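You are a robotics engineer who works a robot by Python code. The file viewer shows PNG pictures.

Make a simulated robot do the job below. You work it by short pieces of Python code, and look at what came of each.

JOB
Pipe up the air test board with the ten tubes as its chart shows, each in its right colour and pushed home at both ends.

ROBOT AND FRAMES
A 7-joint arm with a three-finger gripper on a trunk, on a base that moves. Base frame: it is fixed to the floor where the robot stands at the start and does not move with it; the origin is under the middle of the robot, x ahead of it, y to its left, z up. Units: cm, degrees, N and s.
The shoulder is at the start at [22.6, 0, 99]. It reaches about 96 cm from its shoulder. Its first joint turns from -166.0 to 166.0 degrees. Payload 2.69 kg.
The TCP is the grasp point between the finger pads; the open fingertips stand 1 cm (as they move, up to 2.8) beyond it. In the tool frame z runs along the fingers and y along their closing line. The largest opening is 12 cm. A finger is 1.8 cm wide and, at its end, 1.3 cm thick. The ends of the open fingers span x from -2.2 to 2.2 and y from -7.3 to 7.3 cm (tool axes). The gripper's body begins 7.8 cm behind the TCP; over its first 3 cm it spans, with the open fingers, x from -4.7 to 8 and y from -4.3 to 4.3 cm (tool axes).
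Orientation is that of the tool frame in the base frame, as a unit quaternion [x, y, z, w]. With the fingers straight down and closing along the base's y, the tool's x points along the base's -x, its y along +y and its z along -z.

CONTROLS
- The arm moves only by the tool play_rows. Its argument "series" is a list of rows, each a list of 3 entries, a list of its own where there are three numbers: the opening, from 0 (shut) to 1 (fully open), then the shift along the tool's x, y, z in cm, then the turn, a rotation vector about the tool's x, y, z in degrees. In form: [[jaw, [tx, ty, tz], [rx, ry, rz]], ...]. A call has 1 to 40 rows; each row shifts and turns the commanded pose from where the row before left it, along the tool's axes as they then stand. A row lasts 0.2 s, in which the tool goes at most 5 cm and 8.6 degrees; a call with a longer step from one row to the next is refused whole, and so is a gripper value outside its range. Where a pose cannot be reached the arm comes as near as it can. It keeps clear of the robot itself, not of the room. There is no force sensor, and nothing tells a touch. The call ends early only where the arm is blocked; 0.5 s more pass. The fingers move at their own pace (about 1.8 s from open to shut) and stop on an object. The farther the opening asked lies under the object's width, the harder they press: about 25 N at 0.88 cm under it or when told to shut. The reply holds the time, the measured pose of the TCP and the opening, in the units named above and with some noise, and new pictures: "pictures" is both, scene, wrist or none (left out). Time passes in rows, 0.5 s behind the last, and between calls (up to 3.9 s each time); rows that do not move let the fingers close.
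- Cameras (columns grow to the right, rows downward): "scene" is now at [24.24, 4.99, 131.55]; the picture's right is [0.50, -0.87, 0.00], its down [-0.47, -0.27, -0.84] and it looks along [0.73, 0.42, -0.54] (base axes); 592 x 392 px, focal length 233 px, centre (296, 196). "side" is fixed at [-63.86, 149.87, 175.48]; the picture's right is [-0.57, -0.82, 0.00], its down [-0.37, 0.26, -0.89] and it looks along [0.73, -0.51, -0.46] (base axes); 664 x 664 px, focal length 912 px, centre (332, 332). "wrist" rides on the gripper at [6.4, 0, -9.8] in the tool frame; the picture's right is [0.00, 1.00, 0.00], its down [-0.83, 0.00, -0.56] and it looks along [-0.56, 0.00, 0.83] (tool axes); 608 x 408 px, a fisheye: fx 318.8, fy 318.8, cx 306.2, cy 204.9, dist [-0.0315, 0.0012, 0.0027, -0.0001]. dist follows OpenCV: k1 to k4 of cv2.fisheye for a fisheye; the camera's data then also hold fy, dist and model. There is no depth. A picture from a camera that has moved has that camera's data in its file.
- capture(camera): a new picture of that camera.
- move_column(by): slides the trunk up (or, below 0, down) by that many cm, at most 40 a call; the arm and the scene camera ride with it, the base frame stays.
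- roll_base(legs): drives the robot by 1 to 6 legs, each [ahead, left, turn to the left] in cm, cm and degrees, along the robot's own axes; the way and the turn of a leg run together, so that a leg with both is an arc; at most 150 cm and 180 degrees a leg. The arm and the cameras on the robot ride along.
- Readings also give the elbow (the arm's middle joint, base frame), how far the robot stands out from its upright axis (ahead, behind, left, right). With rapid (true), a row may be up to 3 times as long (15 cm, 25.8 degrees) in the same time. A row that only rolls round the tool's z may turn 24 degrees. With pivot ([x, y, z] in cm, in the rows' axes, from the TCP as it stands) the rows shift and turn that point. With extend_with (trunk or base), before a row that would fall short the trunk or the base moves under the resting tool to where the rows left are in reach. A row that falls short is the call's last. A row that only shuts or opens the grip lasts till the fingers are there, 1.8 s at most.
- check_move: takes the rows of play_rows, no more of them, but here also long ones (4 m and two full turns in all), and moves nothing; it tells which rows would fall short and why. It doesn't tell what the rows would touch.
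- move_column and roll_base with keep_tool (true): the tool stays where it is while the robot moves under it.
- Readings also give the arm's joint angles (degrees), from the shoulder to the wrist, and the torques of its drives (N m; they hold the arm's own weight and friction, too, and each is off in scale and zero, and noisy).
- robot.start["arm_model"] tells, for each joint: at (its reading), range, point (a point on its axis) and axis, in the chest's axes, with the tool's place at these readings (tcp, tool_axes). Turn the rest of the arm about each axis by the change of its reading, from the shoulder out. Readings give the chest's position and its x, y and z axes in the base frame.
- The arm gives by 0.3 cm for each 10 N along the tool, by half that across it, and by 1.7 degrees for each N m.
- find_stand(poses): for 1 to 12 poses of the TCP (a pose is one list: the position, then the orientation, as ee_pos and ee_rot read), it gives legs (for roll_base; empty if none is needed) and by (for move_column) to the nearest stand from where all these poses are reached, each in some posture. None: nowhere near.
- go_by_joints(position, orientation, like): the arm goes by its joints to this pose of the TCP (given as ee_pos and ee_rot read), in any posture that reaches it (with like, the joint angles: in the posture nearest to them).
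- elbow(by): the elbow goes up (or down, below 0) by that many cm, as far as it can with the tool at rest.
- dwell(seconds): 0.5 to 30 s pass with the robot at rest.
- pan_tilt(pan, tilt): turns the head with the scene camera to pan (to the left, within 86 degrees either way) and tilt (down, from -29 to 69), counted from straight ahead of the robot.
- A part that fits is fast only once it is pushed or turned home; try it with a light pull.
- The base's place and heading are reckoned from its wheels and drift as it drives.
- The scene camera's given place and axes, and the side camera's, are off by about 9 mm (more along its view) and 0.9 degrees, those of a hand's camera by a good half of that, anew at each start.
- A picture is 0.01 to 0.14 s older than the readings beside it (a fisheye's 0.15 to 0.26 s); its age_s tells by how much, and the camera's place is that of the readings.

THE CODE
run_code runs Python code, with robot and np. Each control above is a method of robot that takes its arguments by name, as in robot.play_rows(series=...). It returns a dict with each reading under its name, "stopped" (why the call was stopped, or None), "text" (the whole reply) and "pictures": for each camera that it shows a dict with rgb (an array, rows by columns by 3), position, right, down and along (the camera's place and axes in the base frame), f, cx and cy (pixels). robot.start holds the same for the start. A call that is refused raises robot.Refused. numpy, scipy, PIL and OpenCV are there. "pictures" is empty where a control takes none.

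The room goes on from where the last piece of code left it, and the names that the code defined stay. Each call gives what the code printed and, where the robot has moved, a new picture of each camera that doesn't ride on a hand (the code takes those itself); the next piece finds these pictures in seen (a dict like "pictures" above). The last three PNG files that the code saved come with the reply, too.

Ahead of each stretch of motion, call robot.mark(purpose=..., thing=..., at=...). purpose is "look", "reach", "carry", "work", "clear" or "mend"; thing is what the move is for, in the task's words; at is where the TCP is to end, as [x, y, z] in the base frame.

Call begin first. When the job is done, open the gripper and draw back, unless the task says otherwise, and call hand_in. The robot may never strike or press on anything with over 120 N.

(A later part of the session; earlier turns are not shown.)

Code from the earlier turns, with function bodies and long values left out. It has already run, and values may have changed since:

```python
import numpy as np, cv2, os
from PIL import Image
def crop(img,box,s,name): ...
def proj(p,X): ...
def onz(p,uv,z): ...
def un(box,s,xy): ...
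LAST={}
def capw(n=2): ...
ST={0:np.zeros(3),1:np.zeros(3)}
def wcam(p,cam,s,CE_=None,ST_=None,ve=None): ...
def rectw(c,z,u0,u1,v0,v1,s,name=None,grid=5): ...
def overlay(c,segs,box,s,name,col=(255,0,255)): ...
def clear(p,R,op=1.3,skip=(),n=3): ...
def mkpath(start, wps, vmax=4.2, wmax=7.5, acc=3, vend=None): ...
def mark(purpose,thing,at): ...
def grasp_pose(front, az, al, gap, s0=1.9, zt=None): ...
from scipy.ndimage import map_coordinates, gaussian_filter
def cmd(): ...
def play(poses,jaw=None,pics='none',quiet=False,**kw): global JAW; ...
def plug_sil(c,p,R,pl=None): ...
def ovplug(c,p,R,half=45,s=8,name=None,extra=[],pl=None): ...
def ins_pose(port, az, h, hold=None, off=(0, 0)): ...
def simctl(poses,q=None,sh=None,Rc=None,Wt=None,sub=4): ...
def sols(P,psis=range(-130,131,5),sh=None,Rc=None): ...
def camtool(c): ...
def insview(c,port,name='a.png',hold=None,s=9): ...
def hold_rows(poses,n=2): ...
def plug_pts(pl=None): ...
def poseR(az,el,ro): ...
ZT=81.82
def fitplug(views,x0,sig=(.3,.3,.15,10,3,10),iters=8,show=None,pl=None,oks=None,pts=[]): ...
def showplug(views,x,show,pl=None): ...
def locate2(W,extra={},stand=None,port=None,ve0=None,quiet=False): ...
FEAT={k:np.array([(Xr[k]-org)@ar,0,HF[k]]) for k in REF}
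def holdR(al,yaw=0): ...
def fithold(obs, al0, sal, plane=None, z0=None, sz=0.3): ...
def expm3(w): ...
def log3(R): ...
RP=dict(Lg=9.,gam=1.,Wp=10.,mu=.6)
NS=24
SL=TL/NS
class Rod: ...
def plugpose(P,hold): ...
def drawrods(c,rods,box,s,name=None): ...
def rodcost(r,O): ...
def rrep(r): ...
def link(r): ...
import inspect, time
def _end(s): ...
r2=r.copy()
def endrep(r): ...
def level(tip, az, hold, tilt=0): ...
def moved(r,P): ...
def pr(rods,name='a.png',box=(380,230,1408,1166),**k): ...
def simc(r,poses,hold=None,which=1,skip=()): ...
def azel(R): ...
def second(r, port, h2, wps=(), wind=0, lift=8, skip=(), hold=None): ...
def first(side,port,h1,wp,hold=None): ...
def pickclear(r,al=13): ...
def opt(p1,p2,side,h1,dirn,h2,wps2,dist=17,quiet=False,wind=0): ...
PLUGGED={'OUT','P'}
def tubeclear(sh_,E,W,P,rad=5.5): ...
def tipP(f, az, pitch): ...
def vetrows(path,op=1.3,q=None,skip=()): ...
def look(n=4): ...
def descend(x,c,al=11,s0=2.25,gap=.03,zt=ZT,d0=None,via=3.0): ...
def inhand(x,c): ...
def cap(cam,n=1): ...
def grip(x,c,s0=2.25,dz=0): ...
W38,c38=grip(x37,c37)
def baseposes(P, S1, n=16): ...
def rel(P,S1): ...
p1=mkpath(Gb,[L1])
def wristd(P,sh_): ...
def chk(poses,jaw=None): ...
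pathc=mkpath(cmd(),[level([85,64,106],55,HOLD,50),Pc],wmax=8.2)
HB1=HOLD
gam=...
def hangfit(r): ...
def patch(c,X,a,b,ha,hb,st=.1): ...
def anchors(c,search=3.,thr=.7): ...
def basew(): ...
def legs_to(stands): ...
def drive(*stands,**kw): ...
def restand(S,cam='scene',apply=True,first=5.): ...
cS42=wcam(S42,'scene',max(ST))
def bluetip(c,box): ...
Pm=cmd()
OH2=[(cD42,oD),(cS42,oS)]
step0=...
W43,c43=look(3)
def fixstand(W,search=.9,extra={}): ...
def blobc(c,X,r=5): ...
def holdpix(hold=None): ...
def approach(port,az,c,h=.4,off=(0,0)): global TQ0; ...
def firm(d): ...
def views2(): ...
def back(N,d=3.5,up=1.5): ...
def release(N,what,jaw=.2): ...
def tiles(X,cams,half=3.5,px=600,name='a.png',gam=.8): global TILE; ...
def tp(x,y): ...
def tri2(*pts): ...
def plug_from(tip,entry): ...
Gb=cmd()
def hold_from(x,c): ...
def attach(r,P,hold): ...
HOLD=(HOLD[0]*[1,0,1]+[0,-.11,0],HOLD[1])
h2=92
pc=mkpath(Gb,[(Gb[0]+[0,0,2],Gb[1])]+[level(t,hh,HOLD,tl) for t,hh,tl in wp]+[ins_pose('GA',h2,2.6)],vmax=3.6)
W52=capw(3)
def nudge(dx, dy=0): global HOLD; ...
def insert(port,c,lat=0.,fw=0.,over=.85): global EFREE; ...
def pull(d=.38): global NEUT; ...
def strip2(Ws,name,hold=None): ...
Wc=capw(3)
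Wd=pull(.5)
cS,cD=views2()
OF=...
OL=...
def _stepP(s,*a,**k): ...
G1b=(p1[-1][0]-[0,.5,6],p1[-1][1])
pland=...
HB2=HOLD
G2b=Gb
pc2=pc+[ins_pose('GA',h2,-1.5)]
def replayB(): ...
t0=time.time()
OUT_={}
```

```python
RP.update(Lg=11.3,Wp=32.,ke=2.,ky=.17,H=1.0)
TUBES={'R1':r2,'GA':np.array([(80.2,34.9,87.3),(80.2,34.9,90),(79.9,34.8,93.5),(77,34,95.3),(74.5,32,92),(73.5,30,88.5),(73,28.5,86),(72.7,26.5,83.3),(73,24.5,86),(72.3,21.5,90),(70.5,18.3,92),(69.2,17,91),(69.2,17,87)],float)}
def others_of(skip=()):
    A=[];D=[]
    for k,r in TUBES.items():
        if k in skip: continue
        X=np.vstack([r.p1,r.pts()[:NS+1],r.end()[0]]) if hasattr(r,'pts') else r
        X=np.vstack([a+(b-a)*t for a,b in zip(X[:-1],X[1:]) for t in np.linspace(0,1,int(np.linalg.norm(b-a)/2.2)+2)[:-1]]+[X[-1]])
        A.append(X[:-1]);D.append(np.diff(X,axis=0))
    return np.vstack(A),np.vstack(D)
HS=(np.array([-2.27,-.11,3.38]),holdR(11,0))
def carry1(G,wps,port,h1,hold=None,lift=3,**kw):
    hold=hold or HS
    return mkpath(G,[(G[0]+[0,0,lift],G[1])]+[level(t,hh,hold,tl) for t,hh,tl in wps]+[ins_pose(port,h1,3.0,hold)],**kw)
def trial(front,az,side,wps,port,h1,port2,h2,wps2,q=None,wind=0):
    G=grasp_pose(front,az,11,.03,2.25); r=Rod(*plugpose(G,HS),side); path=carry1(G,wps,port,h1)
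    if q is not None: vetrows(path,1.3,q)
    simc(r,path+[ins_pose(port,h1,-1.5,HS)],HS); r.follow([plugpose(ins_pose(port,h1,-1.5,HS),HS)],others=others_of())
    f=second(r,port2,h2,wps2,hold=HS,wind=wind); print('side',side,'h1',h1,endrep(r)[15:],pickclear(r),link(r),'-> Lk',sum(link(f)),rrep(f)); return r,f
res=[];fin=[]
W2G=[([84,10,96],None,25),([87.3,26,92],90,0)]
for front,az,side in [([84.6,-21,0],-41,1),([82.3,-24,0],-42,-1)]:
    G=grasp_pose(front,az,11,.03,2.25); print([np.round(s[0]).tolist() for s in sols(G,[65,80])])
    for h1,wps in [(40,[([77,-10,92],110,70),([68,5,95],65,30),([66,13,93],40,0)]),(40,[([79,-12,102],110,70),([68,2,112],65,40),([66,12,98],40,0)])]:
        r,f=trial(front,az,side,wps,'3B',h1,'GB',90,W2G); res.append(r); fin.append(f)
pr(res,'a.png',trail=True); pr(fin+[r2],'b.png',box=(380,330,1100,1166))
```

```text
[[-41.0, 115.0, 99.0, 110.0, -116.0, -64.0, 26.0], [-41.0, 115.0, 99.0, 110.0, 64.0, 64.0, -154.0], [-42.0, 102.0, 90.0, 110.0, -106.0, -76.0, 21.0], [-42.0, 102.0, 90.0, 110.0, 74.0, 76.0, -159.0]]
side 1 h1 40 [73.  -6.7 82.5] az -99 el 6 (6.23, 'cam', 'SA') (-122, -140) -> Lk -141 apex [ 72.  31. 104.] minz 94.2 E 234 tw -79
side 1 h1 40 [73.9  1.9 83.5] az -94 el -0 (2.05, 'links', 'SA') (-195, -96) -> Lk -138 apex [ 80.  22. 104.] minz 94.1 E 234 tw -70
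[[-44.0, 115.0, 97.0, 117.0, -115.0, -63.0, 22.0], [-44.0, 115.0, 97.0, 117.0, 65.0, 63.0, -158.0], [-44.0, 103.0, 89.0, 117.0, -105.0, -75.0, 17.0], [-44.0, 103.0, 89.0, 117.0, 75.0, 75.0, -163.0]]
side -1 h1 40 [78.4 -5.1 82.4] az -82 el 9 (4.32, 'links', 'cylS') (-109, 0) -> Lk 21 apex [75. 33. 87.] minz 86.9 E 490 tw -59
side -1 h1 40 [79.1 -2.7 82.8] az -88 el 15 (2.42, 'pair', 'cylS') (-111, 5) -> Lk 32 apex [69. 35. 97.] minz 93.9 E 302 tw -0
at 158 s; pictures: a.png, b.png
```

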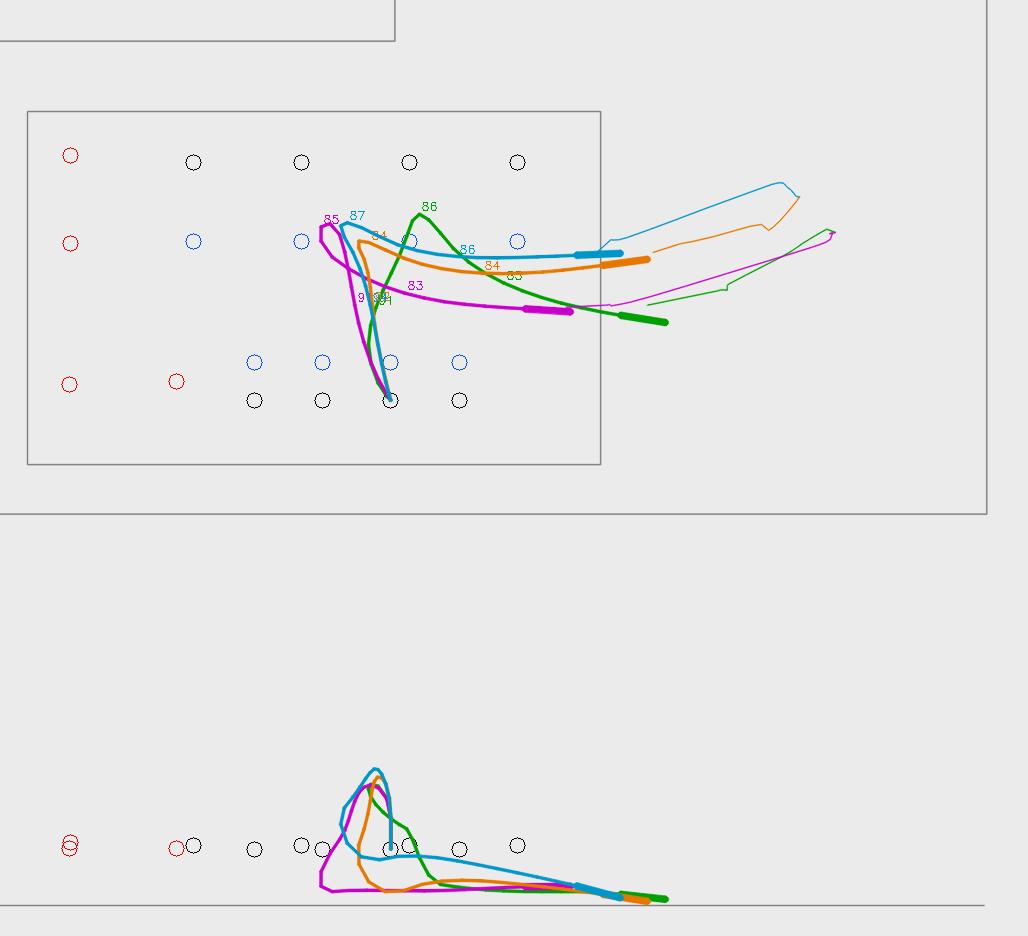

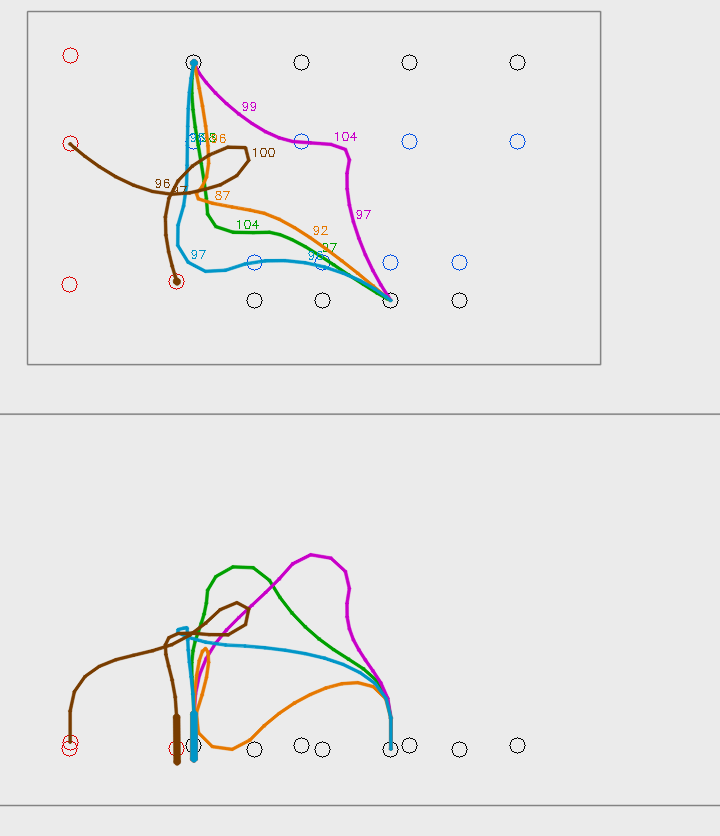

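```python
RP0=dict(RP)
VARS=[{},{'mu':.4},{'mu':1.0},{'Wp':50.,'Lg':12.},{'Wp':22.,'ky':.12}]
def robust(front,az,side,wps,port,h1,port2=None,h2=90,wps2=None,vars=VARS,wind=0):
    G=grasp_pose(front,az,11,.03,2.25); path=carry1(G,wps,port,h1); out=[]; rs=[]
    for v in vars:
        RP.update(RP0); RP.update(v); r=Rod(*plugpose(G,HS),side); simc(r,path+[ins_pose(port,h1,-1.5,HS)],HS); r.follow([plugpose(ins_pose(port,h1,-1.5,HS),HS)],others=others_of(),settle=40)
        p,R=r.end(); a,e=azel(R); s='(%.0f,%.0f,%.1f az%.0f el%.0f c%.1f)'%(*p,a,e,pickclear(r)[0]); rs.append(r)
        if port2 and not v: f=second(r,port2,h2,wps2,hold=HS,wind=wind); s+=' Lk %d apex %s'%(sum(link(f)),np.round(f.pts()[12]).astype(int)); rs.append(f)
        out.append(s)
    RP.update(RP0); print('side',side,'h1',h1,' '.join(out)); return rs
t0=time.time()
for front,az,side in [([84.6,-21,0],-41,1),([82.3,-24,0],-42,-1)]:
    for wps in [[([77,-12,102],110,75),([66,1,116],65,55),([65,11,101],42,10)],[([76,-10,100],110,80),([65,8,112],70,60),([65,14,99],42,10)],[([78,-14,104],110,75),([66,-1,119],65,45),([65,9,103],42,5)]]:
        robust(front,az,side,wps,'3B',40,'GB',90,W2G)
print(time.time()-t0)
```

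```text
side 1 h1 40 (73,1,83.6 az-100 el-0 c2.8) Lk -137 apex [ 80  22 104] (71,3,83.6 az-102 el-0 c2.7) (73,-1,83.5 az-101 el-0 c2.4) (73,1,83.5 az-101 el-0 c2.5) (71,3,83.5 az-103 el-0 c2.8)
side 1 h1 40 (73,1,83.5 az-100 el-0 c2.2) Lk -138 apex [ 80  22 104] (72,3,83.5 az-100 el-0 c2.8) (75,-5,82.6 az-94 el9 c4.7) (73,0,83.5 az-100 el-0 c2.1) (72,2,83.5 az-100 el-0 c2.8)
side 1 h1 40 (71,3,83.5 az-103 el-0 c2.6) Lk -137 apex [ 81  22 104] (70,3,83.5 az-105 el-0 c2.1) (72,2,83.5 az-103 el-0 c3.4) (72,2,83.5 az-101 el-0 c3.1) (70,3,83.5 az-106 el-0 c2.0)
side -1 h1 40 (78,-3,83.1 az-87 el8 c2.1) Lk 32 apex [69 35 97] (77,2,83.5 az-90 el0 c-0.6) (79,-4,82.6 az-83 el20 c3.5) (78,-3,82.8 az-90 el16 c2.5) (77,-1,83.5 az-89 el-0 c0.3)
side -1 h1 40 (78,-3,83.1 az-87 el8 c2.1) Lk 31 apex [69 36 97] (77,-3,83.1 az-88 el8 c2.1) (78,-3,83.1 az-87 el8 c2.1) (78,-3,82.8 az-90 el15 c2.5) (76,-1,83.6 az-92 el-0 c0.4)
side -1 h1 40 (77,-0,83.5 az-92 el-0 c-0.2) Lk 31 apex [69 35 97] (77,2,83.5 az-91 el0 c-0.2) (77,-1,83.5 az-90 el-0 c0.1) (77,-1,83.5 az-90 el0 c-0.0) (77,0,83.6 az-92 el0 c-0.6)
43.42800974845886
at 158 s; pictures: none, as the robot has not moved
```

```python
front,az,side=[82.3,-24,0],-42,-1
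for wps in [[([75,-15,104],110,75),([60,-1,120],62,45),([63,9,104],42,5)],[([75,-15,104],110,75),([61,-2,122],55,30),([64,9,104],40,5)]]:
    robust(front,az,side,wps,'3B',38,'GB',90,W2G)
G=grasp_pose(front,az,11,.03,2.25); pre=(G[0]-G[1][:,2]*8,G[1])
N=NEUT; path=mkpath(N,[back(N,4,1.2),tipP([81,18,94],95,25),tipP([81,-3,97],112,65),pre],wmax=7.8,vmax=4.5); o=vetrows(path,2.4); print(chk(path,.25))
qg=simctl([G],o[-1][0])[-1][0]; oc=vetrows(carry1(G,wps,'3B',38),1.3,qg); print(np.round([x[0] for x in oc[::4]]).tolist())
```

```text
side -1 h1 38 (72,-1,83.6 az-108 el-0 c3.0) Lk 34 apex [69 35 97] (72,0,83.6 az-109 el-0 c3.1) (72,-1,83.5 az-107 el-0 c2.9) (72,-1,83.5 az-106 el-0 c2.8) (72,-1,83.6 az-108 el-0 c3.0)
side -1 h1 38 (69,7,83.6 az-115 el-0 c-1.1) Lk 33 apex [69 36 97] (69,7,83.6 az-116 el-0 c-1.1) (70,6,83.6 az-114 el-0 c-0.9) (69,7,83.5 az-119 el-0 c-1.2) (70,6,83.6 az-113 el-1 c-0.9)
  end q [ -43.   91.   69.  114.   78.   98. -165.] psi 101 min margin 2.0 max step 8 arm (4.2, 'SA') err 0.01
  rows 19 hand ((0.39, 'pair', 'GAplug'), 0) psi [62, 61, 64, 69, 75, 81, 89, 95, 99, 101]
every row is in reach
  end q [-87.  46.  64. 118. 125.  48.   0.] psi 139 min margin 0.0 max step 11 arm (13.2, 'table') err 0.02
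  rows 28 hand ((0.95, 'pair', 'table'), 0) psi [101, 100, 97, 84, 88, 102, 120, 131, 137, 139]
[[-42.0, 86.0, 77.0, 116.0, 85.0, 93.0, -166.0], [-41.0, 97.0, 65.0, 106.0, 73.0, 107.0, -150.0], [-50.0, 117.0, 63.0, 94.0, 68.0, 115.0, -109.0], [-64.0, 121.0, 48.0, 99.0, 77.0, 114.0, -77.0], [-73.0, 111.0, 34.0, 106.0, 90.0, 104.0, -49.0], [-80.0, 78.0, 43.0, 128.0, 112.0, 78.0, -33.0], [-86.0, 52.0, 59.0, 124.0, 125.0, 56.0, -9.0]]
at 158 s; pictures: scene, side
```

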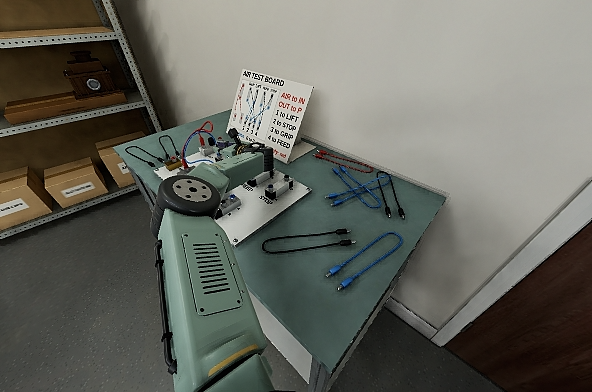

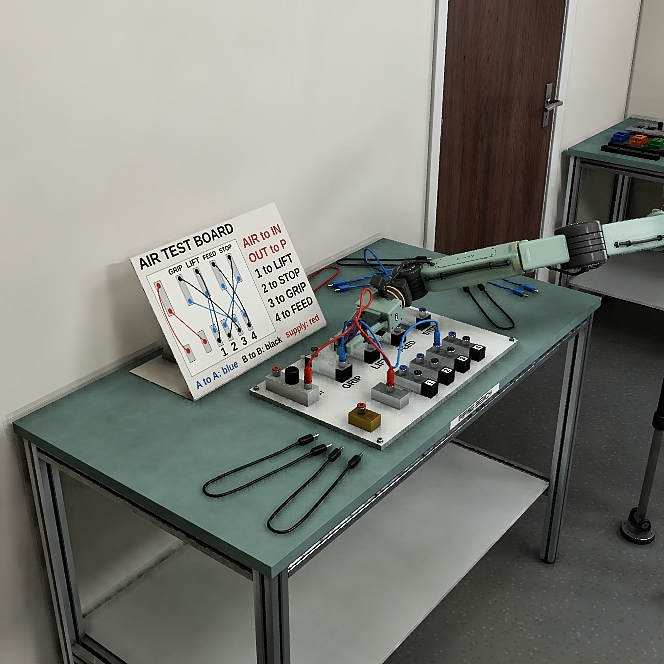

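```python
release(N,'blue tube, second end in GRIP A',.19)
mark('reach','black tube, first end',G[0]); play(hold_rows(path),[.19]*4+[.25]*(len(path)-2))
W54,c54=look(3); x54=fitplug([c54],[82.3,-24,ZT+.62,-42,0,0],sig=(.6,.6,.03,10,1,3),show='a.png'); Image.fromarray(W54['rgb']).save('b.png')
cS,cD=views2(); Image.fromarray(np.hstack([overlay(cS,[],(160,110,300,230),6,None),overlay(cD,[],(300,280,470,400),6,None)])).save('c.png')
```

```text
t 164.3 tcp [ 79.06 -21.03  93.16] err [-0.02 -0.04 -0.05] rot err [-0.18  0.13  0.13] open 3.02 
   q [-45.1, 98.0, 75.5, 114.3, 73.5, 89.4, -163.0] psi 91 cz 103.46 tq [-0.03, 14.05, -10.76, -1.13, 0.03, -0.36, -0.12]
plug [ 82.24 -23.74  82.44 -37.19  -0.    -0.18] +- [0.09 0.1  0.03 2.62 1.   2.92]
at 164 s; pictures: scene, side, a.png, b.png, c.png
```

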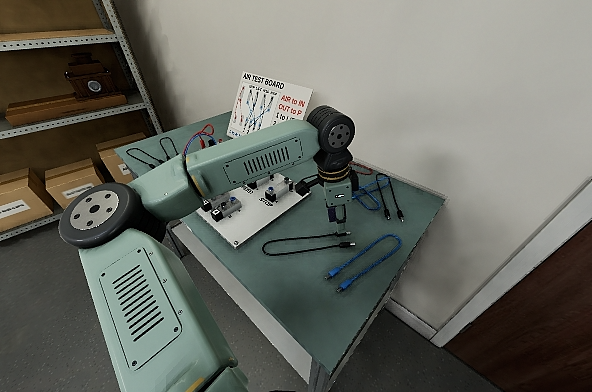

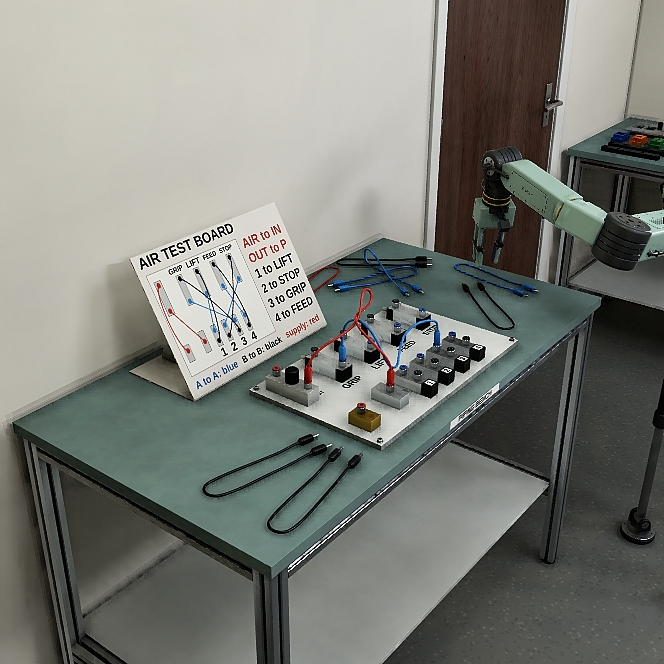

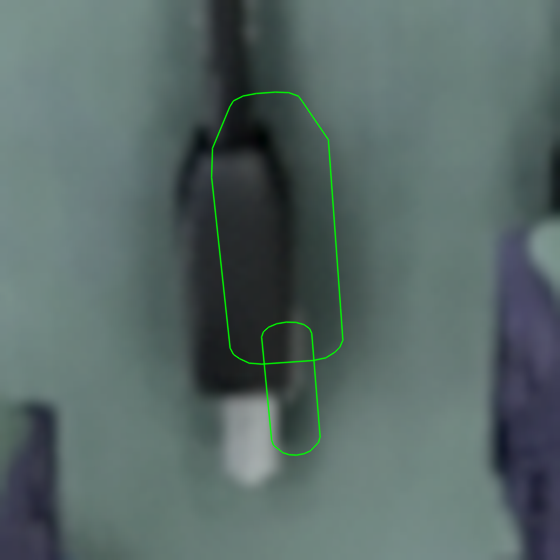

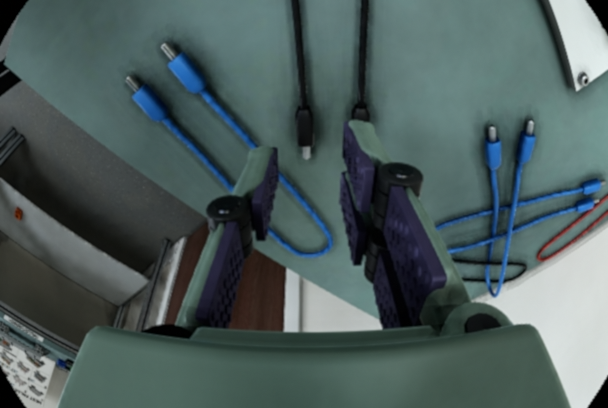

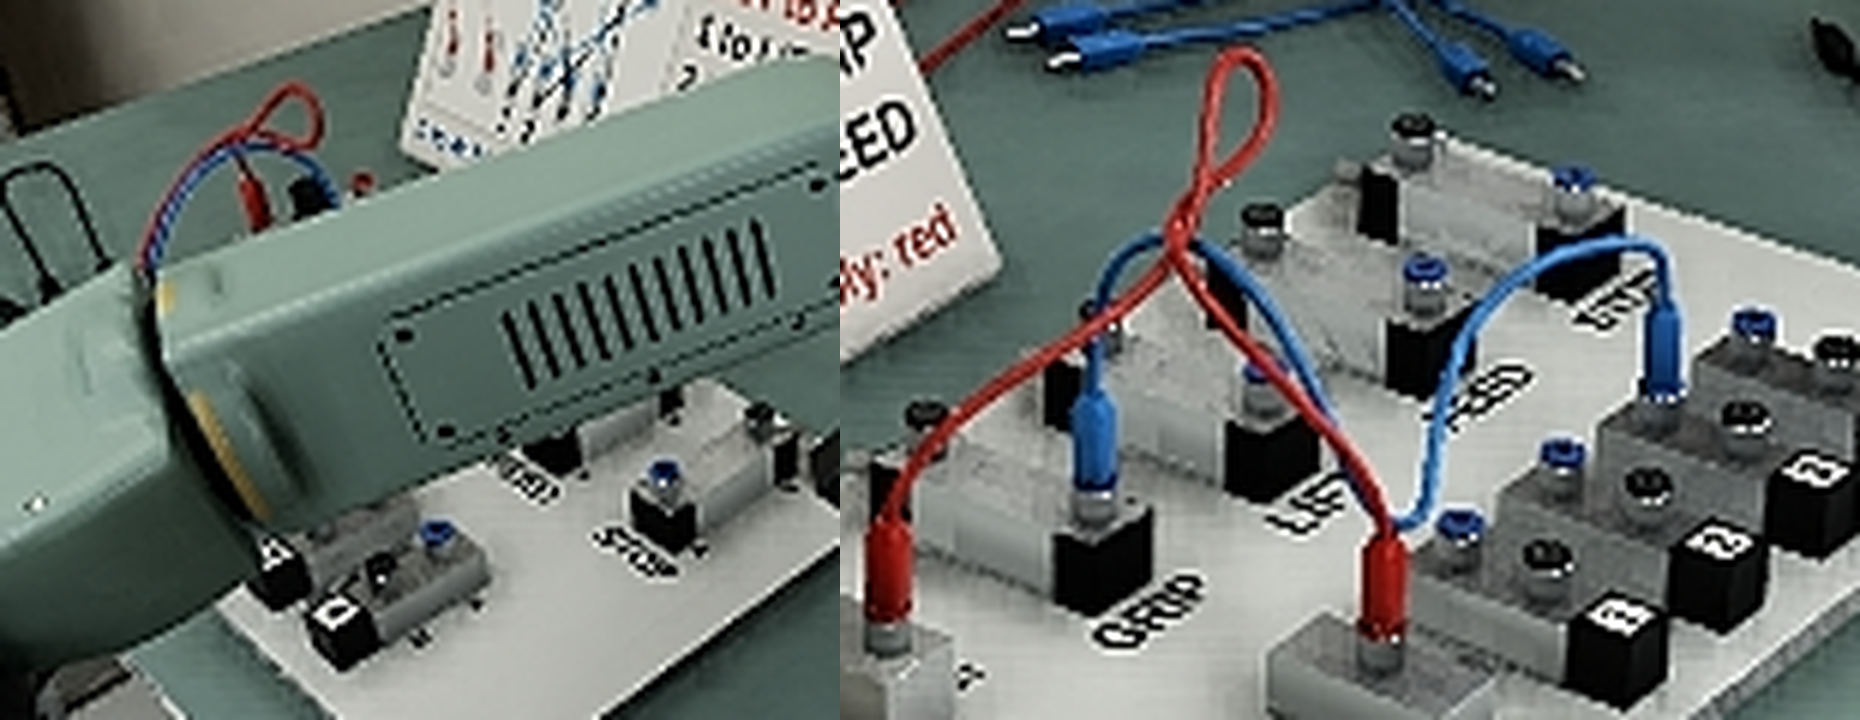

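```python
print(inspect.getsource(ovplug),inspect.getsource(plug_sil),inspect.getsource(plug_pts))
def silmask(c,x,box,s=4):
    m=[]
    for poly in plug_sil(c,np.array(x[:3]),poseR(*x[3:])):
        q=(proj(c,poly)+.5-box[:2])*s-.5; im=np.zeros(((box[3]-box[1])*s,(box[2]-box[0])*s),np.uint8); cv2.fillPoly(im,[np.round(q*16).astype(np.int32)],255,cv2.LINE_AA,4); m.append(im.astype(np.float32)/255)
    return m
print([np.shape(p) for p in plug_sil(c54,x54[:3],poseR(*x54[3:]))])
```

```text
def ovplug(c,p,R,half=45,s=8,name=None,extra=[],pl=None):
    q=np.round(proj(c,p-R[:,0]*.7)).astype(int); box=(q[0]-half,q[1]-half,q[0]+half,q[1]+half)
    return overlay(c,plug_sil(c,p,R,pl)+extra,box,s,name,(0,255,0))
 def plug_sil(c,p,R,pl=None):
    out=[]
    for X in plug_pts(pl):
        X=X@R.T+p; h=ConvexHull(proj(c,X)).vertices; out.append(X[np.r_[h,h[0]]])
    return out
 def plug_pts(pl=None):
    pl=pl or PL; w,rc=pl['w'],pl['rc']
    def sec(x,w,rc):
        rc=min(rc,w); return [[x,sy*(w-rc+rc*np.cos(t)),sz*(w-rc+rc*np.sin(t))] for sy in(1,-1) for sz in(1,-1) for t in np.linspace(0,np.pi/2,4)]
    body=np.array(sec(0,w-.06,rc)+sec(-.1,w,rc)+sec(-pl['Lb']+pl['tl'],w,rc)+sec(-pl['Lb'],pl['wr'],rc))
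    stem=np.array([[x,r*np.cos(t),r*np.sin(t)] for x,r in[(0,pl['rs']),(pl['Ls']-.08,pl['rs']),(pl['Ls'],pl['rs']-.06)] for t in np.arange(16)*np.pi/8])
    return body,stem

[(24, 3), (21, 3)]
at 164 s; pictures: none, as the robot has not moved
```

```python
from scipy.optimize import minimize
sg_=lambda z:1/(1+np.exp(-np.clip(z,-30,30)))
def likel(im,col):
    R_,G_,B_=[im[...,i].astype(np.float32) for i in range(3)]; L=(R_+G_+B_)/3; bg=np.median(L)
    if col=='blue': p=sg_(((B_-R_)/(L+25)-.42)/.08)
    elif col=='red': p=sg_(((R_-G_)/(L+25)-.35)/.08)
    else: p=sg_((min(.55*bg,85)-L)/7)*sg_((9-(G_-R_))/3+(30-L)/10)*sg_((10-(B_-G_))/3)
    ps=sg_((L-1.12*bg)/8)*sg_((12-(G_-R_))/4) if np.median(G_-R_)>10 else None
    return p,ps
def regfit(views,x0,col,free=(0,1,3),sig=(.8,.8,.1,15,6,10),show='a.png',starts=7):
    x0=np.array(x0,float); D=[]; free=list(free); sig=np.array(sig,float)
    for c in views:
        q=np.round(proj(c,x0[:3]-poseR(*x0[3:])[:,0]*.7)).astype(int); h=int(4*c['f']/np.linalg.norm(x0[:3]-c['position'])); box=np.array([max(q[0]-h,0),max(q[1]-h,0),min(q[0]+h,c['rgb'].shape[1]),min(q[1]+h,c['rgb'].shape[0])]); s=max(2,int(130/h))
        im=cv2.resize(c['rgb'][box[1]:box[3],box[0]:box[2]],None,fx=s,fy=s,interpolation=cv2.INTER_CUBIC); D.append((c,box,s,*likel(im,col),(4/h/s)**2*min(1,h/50)))
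    def f(y):
        x=x0.copy(); x[free]=y*sig[free]+x0[free]; sc=0
        for c,box,s,p,ps,w in D:
            mb,ms=silmask(c,x,box,s); sc+=w*(mb*(p-.5)).sum()
            if ps is not None: sc+=w*(ms*(1-mb)*(ps-.5)).sum()
        return -sc*30+.5*(y*y).sum()
    rg=np.random.default_rng(0); Y=[np.zeros(len(free))]+[rg.normal(size=len(free))*.7 for i in range(starts*12)]; Y.sort(key=f)
    r=min([minimize(f,y,method='Nelder-Mead',options=dict(xatol=.01,fatol=.005,initial_simplex=y+np.vstack([np.zeros(len(y)),np.eye(len(y))*.3]))) for y in Y[:2]],key=lambda r:r.fun)
    x=x0.copy(); x[free]=r.x*sig[free]+x0[free]; print('region fit',x,'score %.1f'%-r.fun)
    if show: showplug(views,x,show)
    return x
t0=time.time(); x54=regfit([c54],[82.3,-24,ZT+.62,-42,0,0],'black'); print(time.time()-t0)
```

```text
region fit [ 82.24 -24.28  82.44 -39.81   0.     0.  ] score 39.1
0.4650442600250244
at 164 s; pictures: a.png
```

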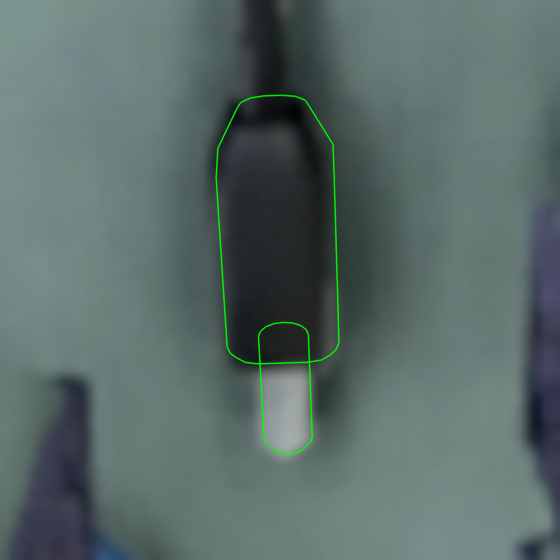

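```python
def pickflat(x,c,col,zt=ZT,al=11,s0=2.25):
    global Gb,HOLD
    descend(x,c,al=al,s0=s0,zt=zt); Wa,ca=look(3); print('tq',LAST['joint torques'])
    xa=regfit([ca],x,col,sig=(.25,.25,.1,5,6,10),show=None,starts=2); f=inhand(xa,ca)
    if abs(f[1]+.1)>.45 or abs(f[0]+2.28)>.6: showplug([ca],xa,'a.png'); return xa,ca
    Wb,cb=grip(xa,ca,s0); Gb=cmd(); xb=xa.copy(); P=camtool(cb)
    HOLD=hold_from(xb,cb); HOLD=(HOLD[0]*[1,0,1]+[0,-.11,0],HOLD[1]); print('HOLD',HOLD[0])
    hp=plugpose(P,HOLD); Image.fromarray(np.hstack([cv2.resize(ovplug(ca,xa[:3],poseR(*xa[3:]),55,5),(560,560)),cv2.resize(ovplug(dict(cb,rgb=(255*(cb['rgb']/255.)**.7).astype(np.uint8)),*hp,55,5),(560,560))])).save('a.png'); return xb,cb
x55,c55=pickflat(x54,c54,'black')
```

```text
grasp [ 80.01 -22.21  85.36] [(0.03, 'pair', 'table'), (15.45, 'cam', 'board'), (19.81, 'links', 'screws')]
t 166.4 tcp [ 79.98 -22.17  85.36] err [-0.03  0.04  0.  ] rot err [-0.06  0.15  0.32] open 3.02 
   q [-44.1, 93.7, 84.6, 117.5, 81.9, 82.5, -167.1] psi 90 cz 103.46 tq [-0.85, 13.53, -11.21, 0.55, 0.02, -0.41, -0.19]
tq [-0.85, 13.53, -11.21, 0.55, 0.02, -0.41, -0.19]
region fit [ 81.98 -23.87  82.44 -40.67   0.     0.  ] score 35.5
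in hand: front [-1.94  0.06  3.26] lean 10.8 yaw -0.5 s0 1.89
shift [-0.18  0.34  0.  ]
t 167.3 tcp [ 79.67 -22.04  85.35] err [-0.15 -0.17 -0.01] rot err [-0.06  0.15  0.32] open 1.3 
   q [-44.6, 93.6, 84.5, 117.5, 81.8, 82.5, -166.5] psi 90 cz 103.46 tq [-0.67, 13.76, -10.85, -0.87, 0.05, -0.32, -0.18]
HOLD [-2.37 -0.11  3.31]
at 167 s; pictures: scene, side, a.png
```

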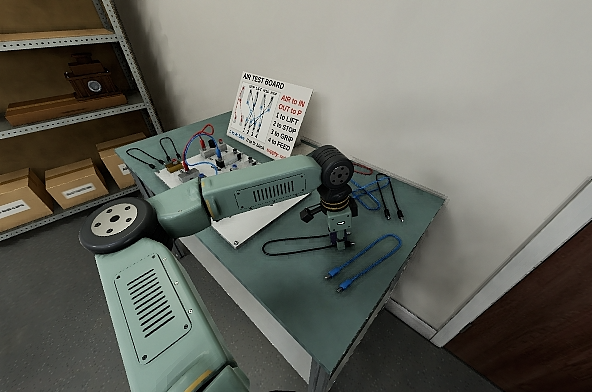

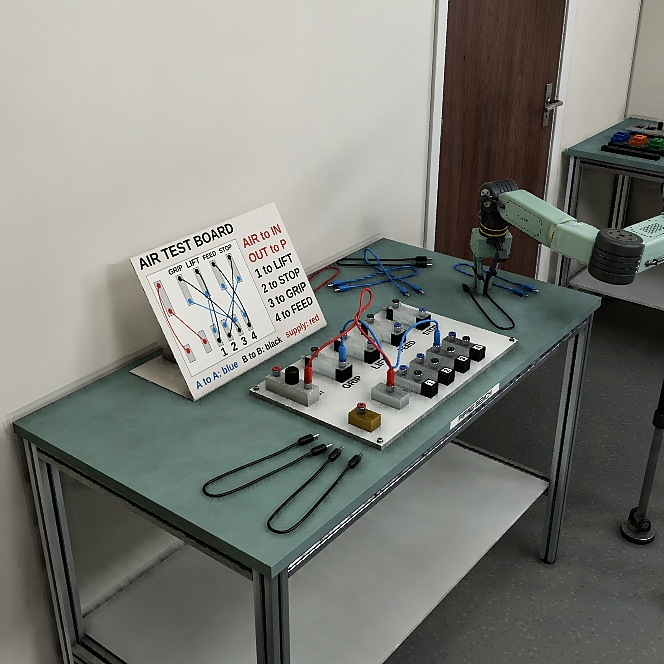

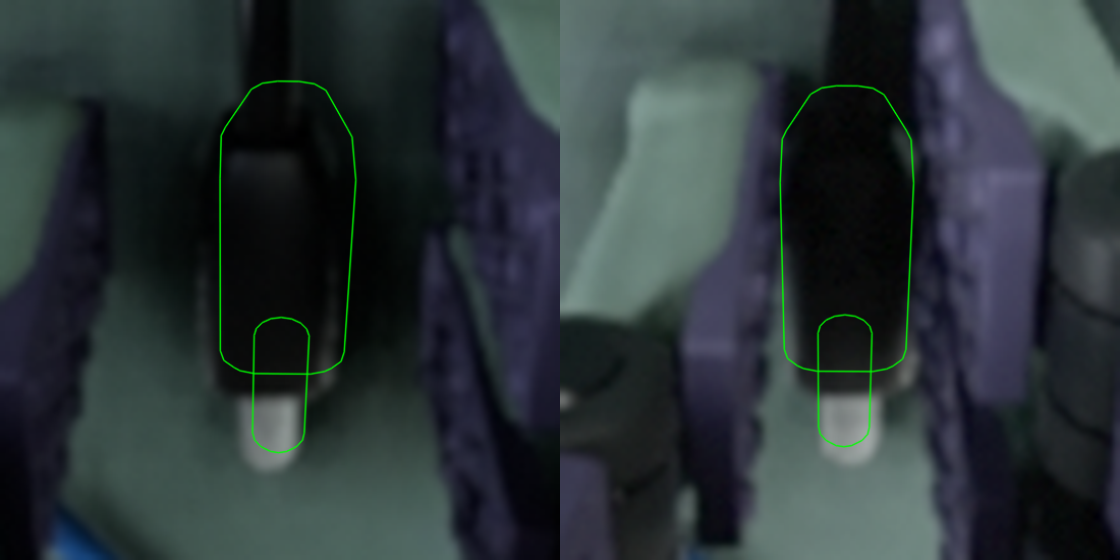

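```python
def stempix(im,guess,rng_=9,show=None):
    # tip and front pixels of a stem that points down the picture; guess: predicted front pixel
    g=im.astype(np.float32); L=g.mean(2); x0,y0=guess
    xs=np.arange(-14,14.01,.25); ys=np.arange(-rng_-4,rng_+20.01,.25)
    Pc=np.stack([map_coordinates(g[...,i],np.meshgrid(y0+ys,x0+xs,indexing='ij'),order=3) for i in range(3)],-1); P=Pc.mean(2)
    mid=np.abs(xs)<2.6; prof=P[:,mid].mean(1); gr=np.gradient(gaussian_filter(prof,3)); k=np.nonzero(np.abs(ys)<=rng_)[0]; i=k[np.argmax(gr[k])]; yf=ys[i]
    band=(ys>yf+3)&(ys<yf+8); row=Pc[band].mean(0); e=np.linalg.norm(np.gradient(gaussian_filter(row,(3,0)),axis=0),axis=1)
    cs=np.arange(-5,5.01,.125); sc=[np.interp(c-5.1,xs,e)+np.interp(c+5.1,xs,e) for c in cs]; xc=cs[np.argmax(sc)]
    col=Pc[:,np.abs(xs-xc)<2].mean(1); e2=np.linalg.norm(np.gradient(gaussian_filter(col,(3,0)),axis=0),axis=1); k=np.nonzero((ys>yf+10)&(ys<yf+17))[0]; yt=ys[k[np.argmax(e2[k])]]
    return {'front':np.array([x0+xc,y0+yf]),'tip':np.array([x0+xc,y0+yt])}
ob=stempix(c55['rgb'],holdpix()['front']); print(ob,holdpix())
for W_,H_ in[(W43,HB1),(W38,HB1),(W52,HB2)]: print(stempix(W_['rgb'],holdpix(H_)['front']),{k:v for k,v in holdpix(H_).items() if k!='rim'})
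HOLD=fithold(ob,10.9,.7,plane=(camtool(c55),ZT+.62,.06))
```

```text
{'front': array([309.52, 212.51]), 'tip': array([309.52, 225.51])} {'tip': array([308.17, 222.17]), 'front': array([308.4 , 208.51]), 'rim': array([308.89, 159.87])}
{'front': array([307.76, 205.57]), 'tip': array([307.76, 219.57])} {'tip': array([308.47, 219.2 ]), 'front': array([308.13, 205.82])}
{'front': array([308.88, 205.07]), 'tip': array([308.88, 217.57])} {'tip': array([308.47, 219.2 ]), 'front': array([308.13, 205.82])}
{'front': array([307.6 , 211.48]), 'tip': array([307.6 , 225.48])} {'tip': array([307.55, 225.45]), 'front': array([307.73, 212.23])}
hold [-2.66 -0.05  3.37 11.    0.61] +- [0.05 0.02 0.07 0.6  1.02] res [ 0.05 -0.16 -0.05  0.18  0.14  0.2  -0.03]
at 167 s; pictures: none, as the robot has not moved
```

```python
def pickflat(x,c,col,zt=ZT,al=11,s0=2.25):
    global Gb,HOLD
    descend(x,c,al=al,s0=s0,zt=zt); Wa,ca=look(3); Rp=poseR(*x[3:])
    ob=stempix(ca['rgb'],proj(ca,x[:3]+Rp@FEAT['front'])); xa=x.copy(); xa[:3]=onz(ca,ob['front'],x[2]+.59)-Rp@FEAT['front']; f=inhand(xa,ca); print('moved',xa[:2]-x[:2])
    if np.linalg.norm(xa[:2]-x[:2])>.45: showplug([ca],xa,'a.png'); return xa,ca
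    Wb,cb=grip(xa,ca,s0); Gb=cmd(); P=camtool(cb); h0=hold_from(xa,cb); h0=(h0[0]*[1,0,1]+[0,-.11,0],h0[1])
    HOLD=fithold(stempix(cb['rgb'],holdpix(h0)['front']),np.degrees(np.arcsin(h0[1][2,0])),.7,plane=(P,x[2],.06))
    hp=plugpose(P,HOLD); Image.fromarray(np.hstack([cv2.resize(ovplug(gam(c_),p_,R_,55,5),(480,480)) for c_,p_,R_ in[(ca,xa[:3],Rp),(cb,*hp)]])).save('a.png'); return xa,cb
gam=lambda c,g=.7:dict(c,rgb=(255*(c['rgb']/255.)**g).astype(np.uint8))
rod=Rod(*plugpose(Gb,HOLD),-1)
pa=mkpath(Gb,[(Gb[0]+[0,0,3],Gb[1]),level([75,-15,104],110,HOLD,75),level([61,-1,120.5],60,HOLD,42)],vmax=4,vend=5); vetrows(pa); t=chk(pa); print(t)
if 'every' in t:
    mark('carry','black tube, first end to valve 3 B',ins_pose('3B',38,-1.5)[0]); play(pa); simc(rod,pa,HOLD); print(endrep(rod))
    cS,cD=wcam(cap('scene'),'scene',max(ST)),wcam(cap('side'),'side',0)
    Image.fromarray(np.hstack([drawrods(cS,[rod],np.array([150,40,350,290]),3),drawrods(cD,[rod],np.array([380,110,580,360]),3)])).save('a.png')
```

```text
end q [-70. 114.  42.  97.  86. 108. -48.] psi 103 min margin 0.0 max step 11 arm (19.6, 'table') err 0.01
  rows 19 hand ((0.81, 'pair', 'table'), 0) psi [90, 90, 90, 90, 90, 86, 89, 95, 101, 103]
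every row is in reach
t 171.5 tcp [ 61.66  -0.26 126.08] err [ 0.04 -0.17  0.18] rot err [-0.1   0.14  0.03] open 1.3 
   q [-70.1, 114.3, 41.8, 97.1, 86.2, 107.6, -47.7] psi 103 cz 103.44 tq [-0.04, 12.68, -8.14, -2.19, 0.8, -0.72, -0.23]
free end front [69.7  4.3 84.3] az -57 el 80
at 173 s; pictures: scene, side, a.png
```

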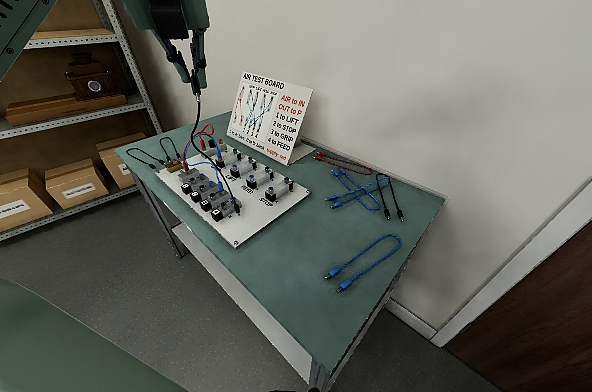

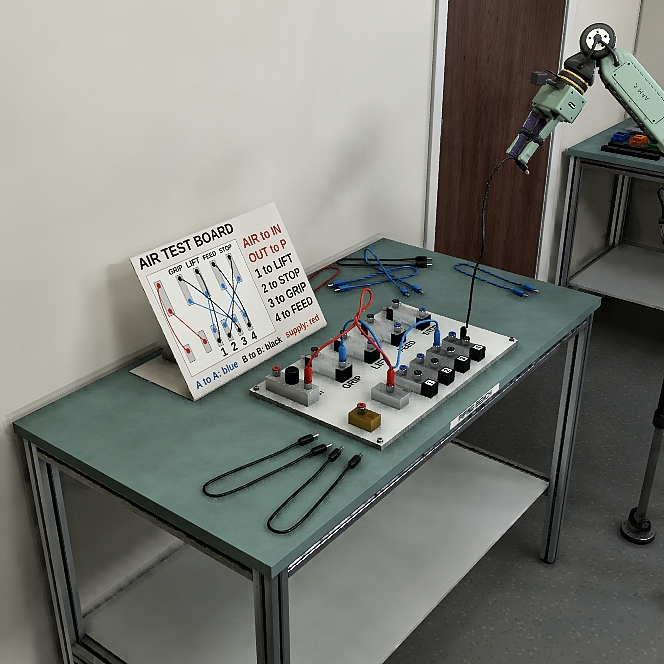

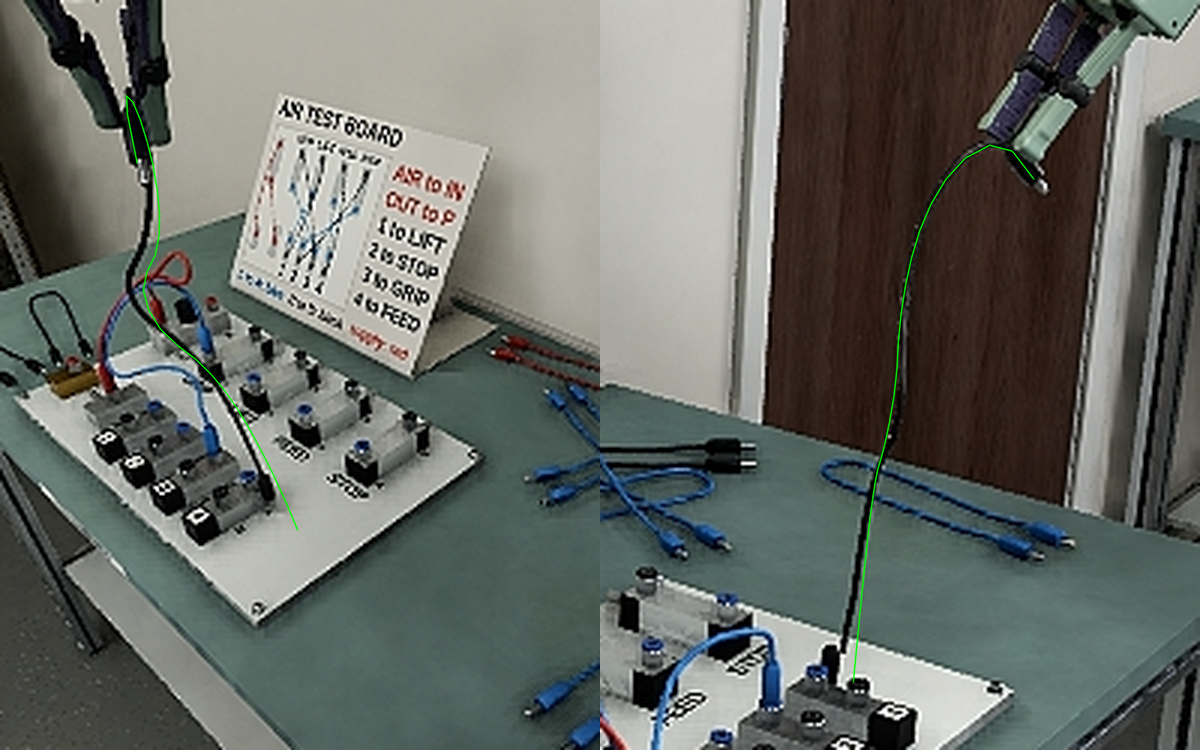

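```python
cS,cD=wcam(cap('scene'),'scene',max(ST)),wcam(cap('side'),'side',0); tiles(np.array([70,5,85.]),[cS,cD],half=8)
```

```text
at 173 s; pictures: a.png
```

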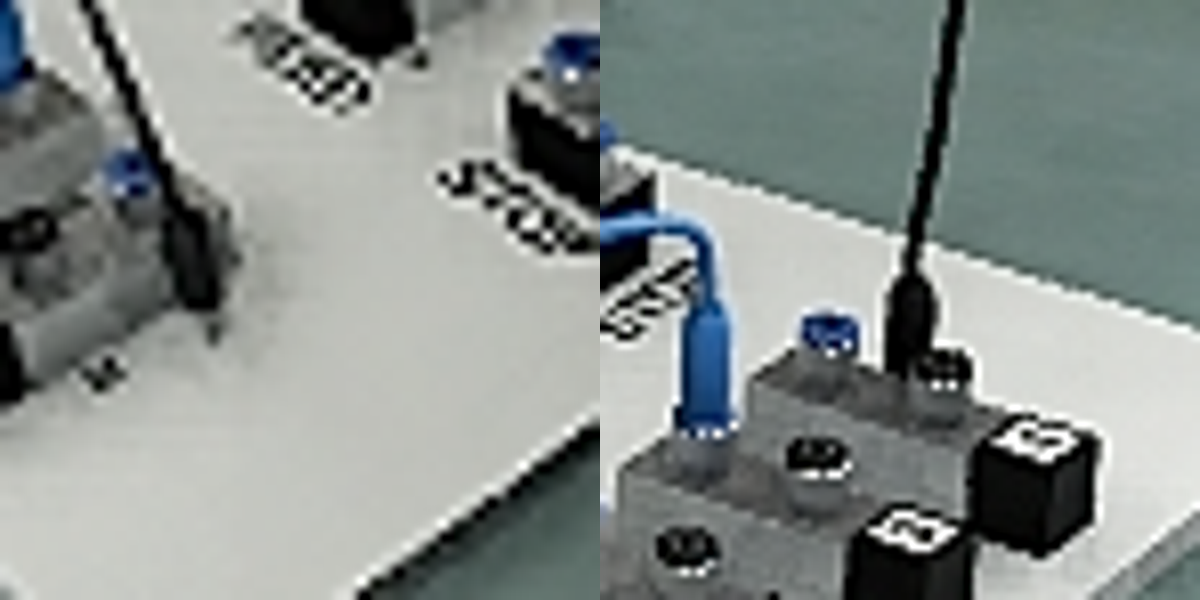

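```python
print(tri2((178,212),(913,275)),onz(*tp(213,340),82.9))
Pt=cmd(); res=[]
for wps in [[([62,-5,122],55,35),([62,-4,116],48,22),([63.5,7,103],40,3),([65,14,94.5],38,0)],[([62.5,-5.5,121.5],55,38),([62.5,-3,115],48,22),([64,8,103],40,3),([65,14,94.5],38,0)]]:
    pb=mkpath(Pt,[level(t,hh,HOLD,tl) for t,hh,tl in wps]+[ins_pose('3B',38,3.0)],vmax=3.2,acc=5); vetrows(pb)
    r=simc(rod.copy(),pb+[ins_pose('3B',38,-1.5)],HOLD); print(endrep(r),pickclear(r)); res.append(r)
print(chk(pb),clear(*ins_pose('3B',38,-1.5),n=4))
```

```text
(array([68.5 ,  7.68, 87.46]), array([-0.2,  0.4, -0.2, -0.2])) [68.71  7.58 82.9 ]
  end q [-88.  48.  66. 117. 125.  46.   0.] psi 137 min margin 7.3 max step 9 arm (13.7, 'table') err 0.01
  rows 20 hand ((2.91, 'pair', '3Aplug'), 19) psi [103, 103, 108, 117, 124, 130, 134, 136, 137, 137]
free end front [70.2  3.6 83.5] az -110 el -0 (1.7, 'single', 'valve4')
  end q [-88.  48.  67. 117. 125.  45.  -1.] psi 136 min margin 6.9 max step 10 arm (13.8, 'table') err 0.01
  rows 19 hand ((2.91, 'pair', '3Aplug'), 18) psi [103, 102, 107, 116, 124, 130, 134, 136, 136, 136]
free end front [70.4  3.5 83.5] az -110 el -0 (1.78, 'single', 'valve4')
every row is in reach [(0.49, 'pair', '3B'), (1.64, 'pair', '3Aplug'), (1.67, 'pair', 'valve3'), (2.12, 'pair', '3A')]
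at 173 s; pictures: scene, side
```

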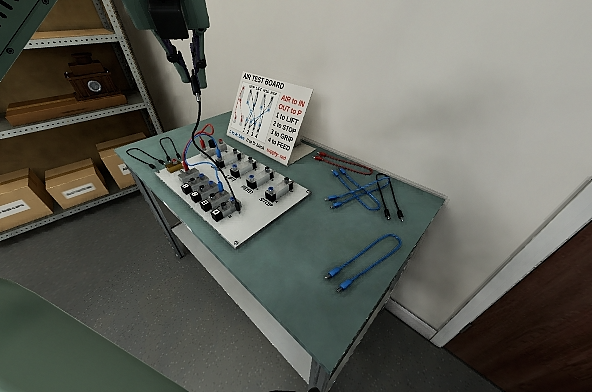

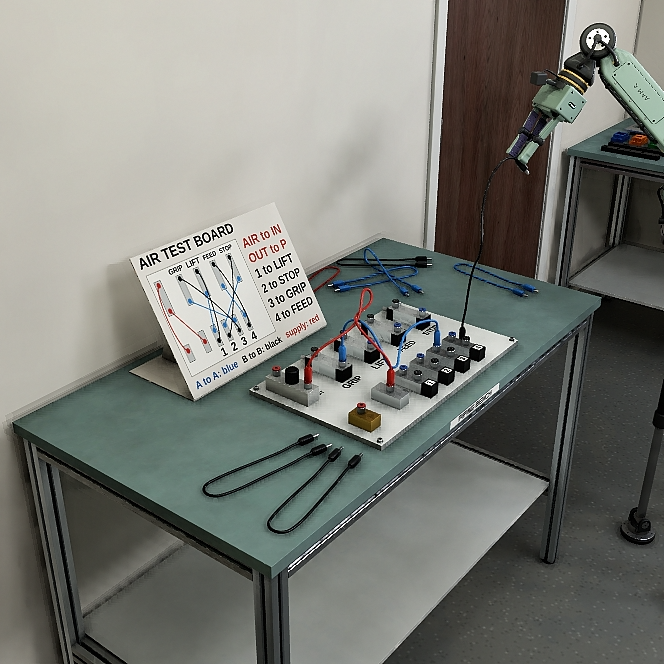

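```python
wps=[([62.3,-6,120.6],58,42),([62.5,-5,116],50,30),([63.5,6,103],40,5),([65,14,94.5],38,0)]
pb=mkpath(Pt,[level(t,hh,HOLD,tl) for t,hh,tl in wps[:1]],vmax=1.4,vend=1.5); pb=pb+mkpath(pb[-1],[level(t,hh,HOLD,tl) for t,hh,tl in wps[1:]]+[ins_pose('3B',38,3.0)],vmax=3.4,acc=2.5); vetrows(pb)
play(hold_rows(pb)); simc(rod,pb,HOLD); print(endrep(rod))
W56=capw(3); c56,o56=locate2(W56,port='3B'); Image.fromarray(W56['rgb']).save('b.png'); P56=insview(gam(c56),'3B','a.png',s=7); print(stempix(W56['rgb'],holdpix()['front']),holdpix())
```

```text
end q [-88.  48.  67. 117. 125.  46.  -0.] psi 137 min margin 5.9 max step 8 arm (13.7, 'table') err 0.01
  rows 21 hand ((2.91, 'pair', '3Aplug'), 20) psi [103, 102, 101, 101, 108, 118, 126, 132, 135, 136, 137]
t 178.0 tcp [63.64 15.05 94.64] err [ 0.07 -0.13 -0.03] rot err [0.15 0.02 0.16] open 1.3 
   q [-89.3, 49.9, 68.8, 117.5, 125.4, 43.9, -2.1] psi 134 cz 103.34 tq [-0.37, 12.78, -8.77, 6.0, 0.3, -1.77, -0.23]
free end front [70.2  4.7 83.5] az -113 el -0
seen ['1A', 'FA', 'SA'] corr [-0.12  0.04  0.13 -0.03 -0.14  0.16] res 0.21
tip rel 3B [-0.13 -0.02  2.76] axis [-0.    0.01 -1.  ]
{'front': array([309.42, 212.45]), 'tip': array([309.42, 225.45])} {'tip': array([309.51, 225.57]), 'front': array([309.54, 212.45]), 'rim': array([309.5 , 165.06])}
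at 178 s; pictures: scene, side, b.png, a.png
```

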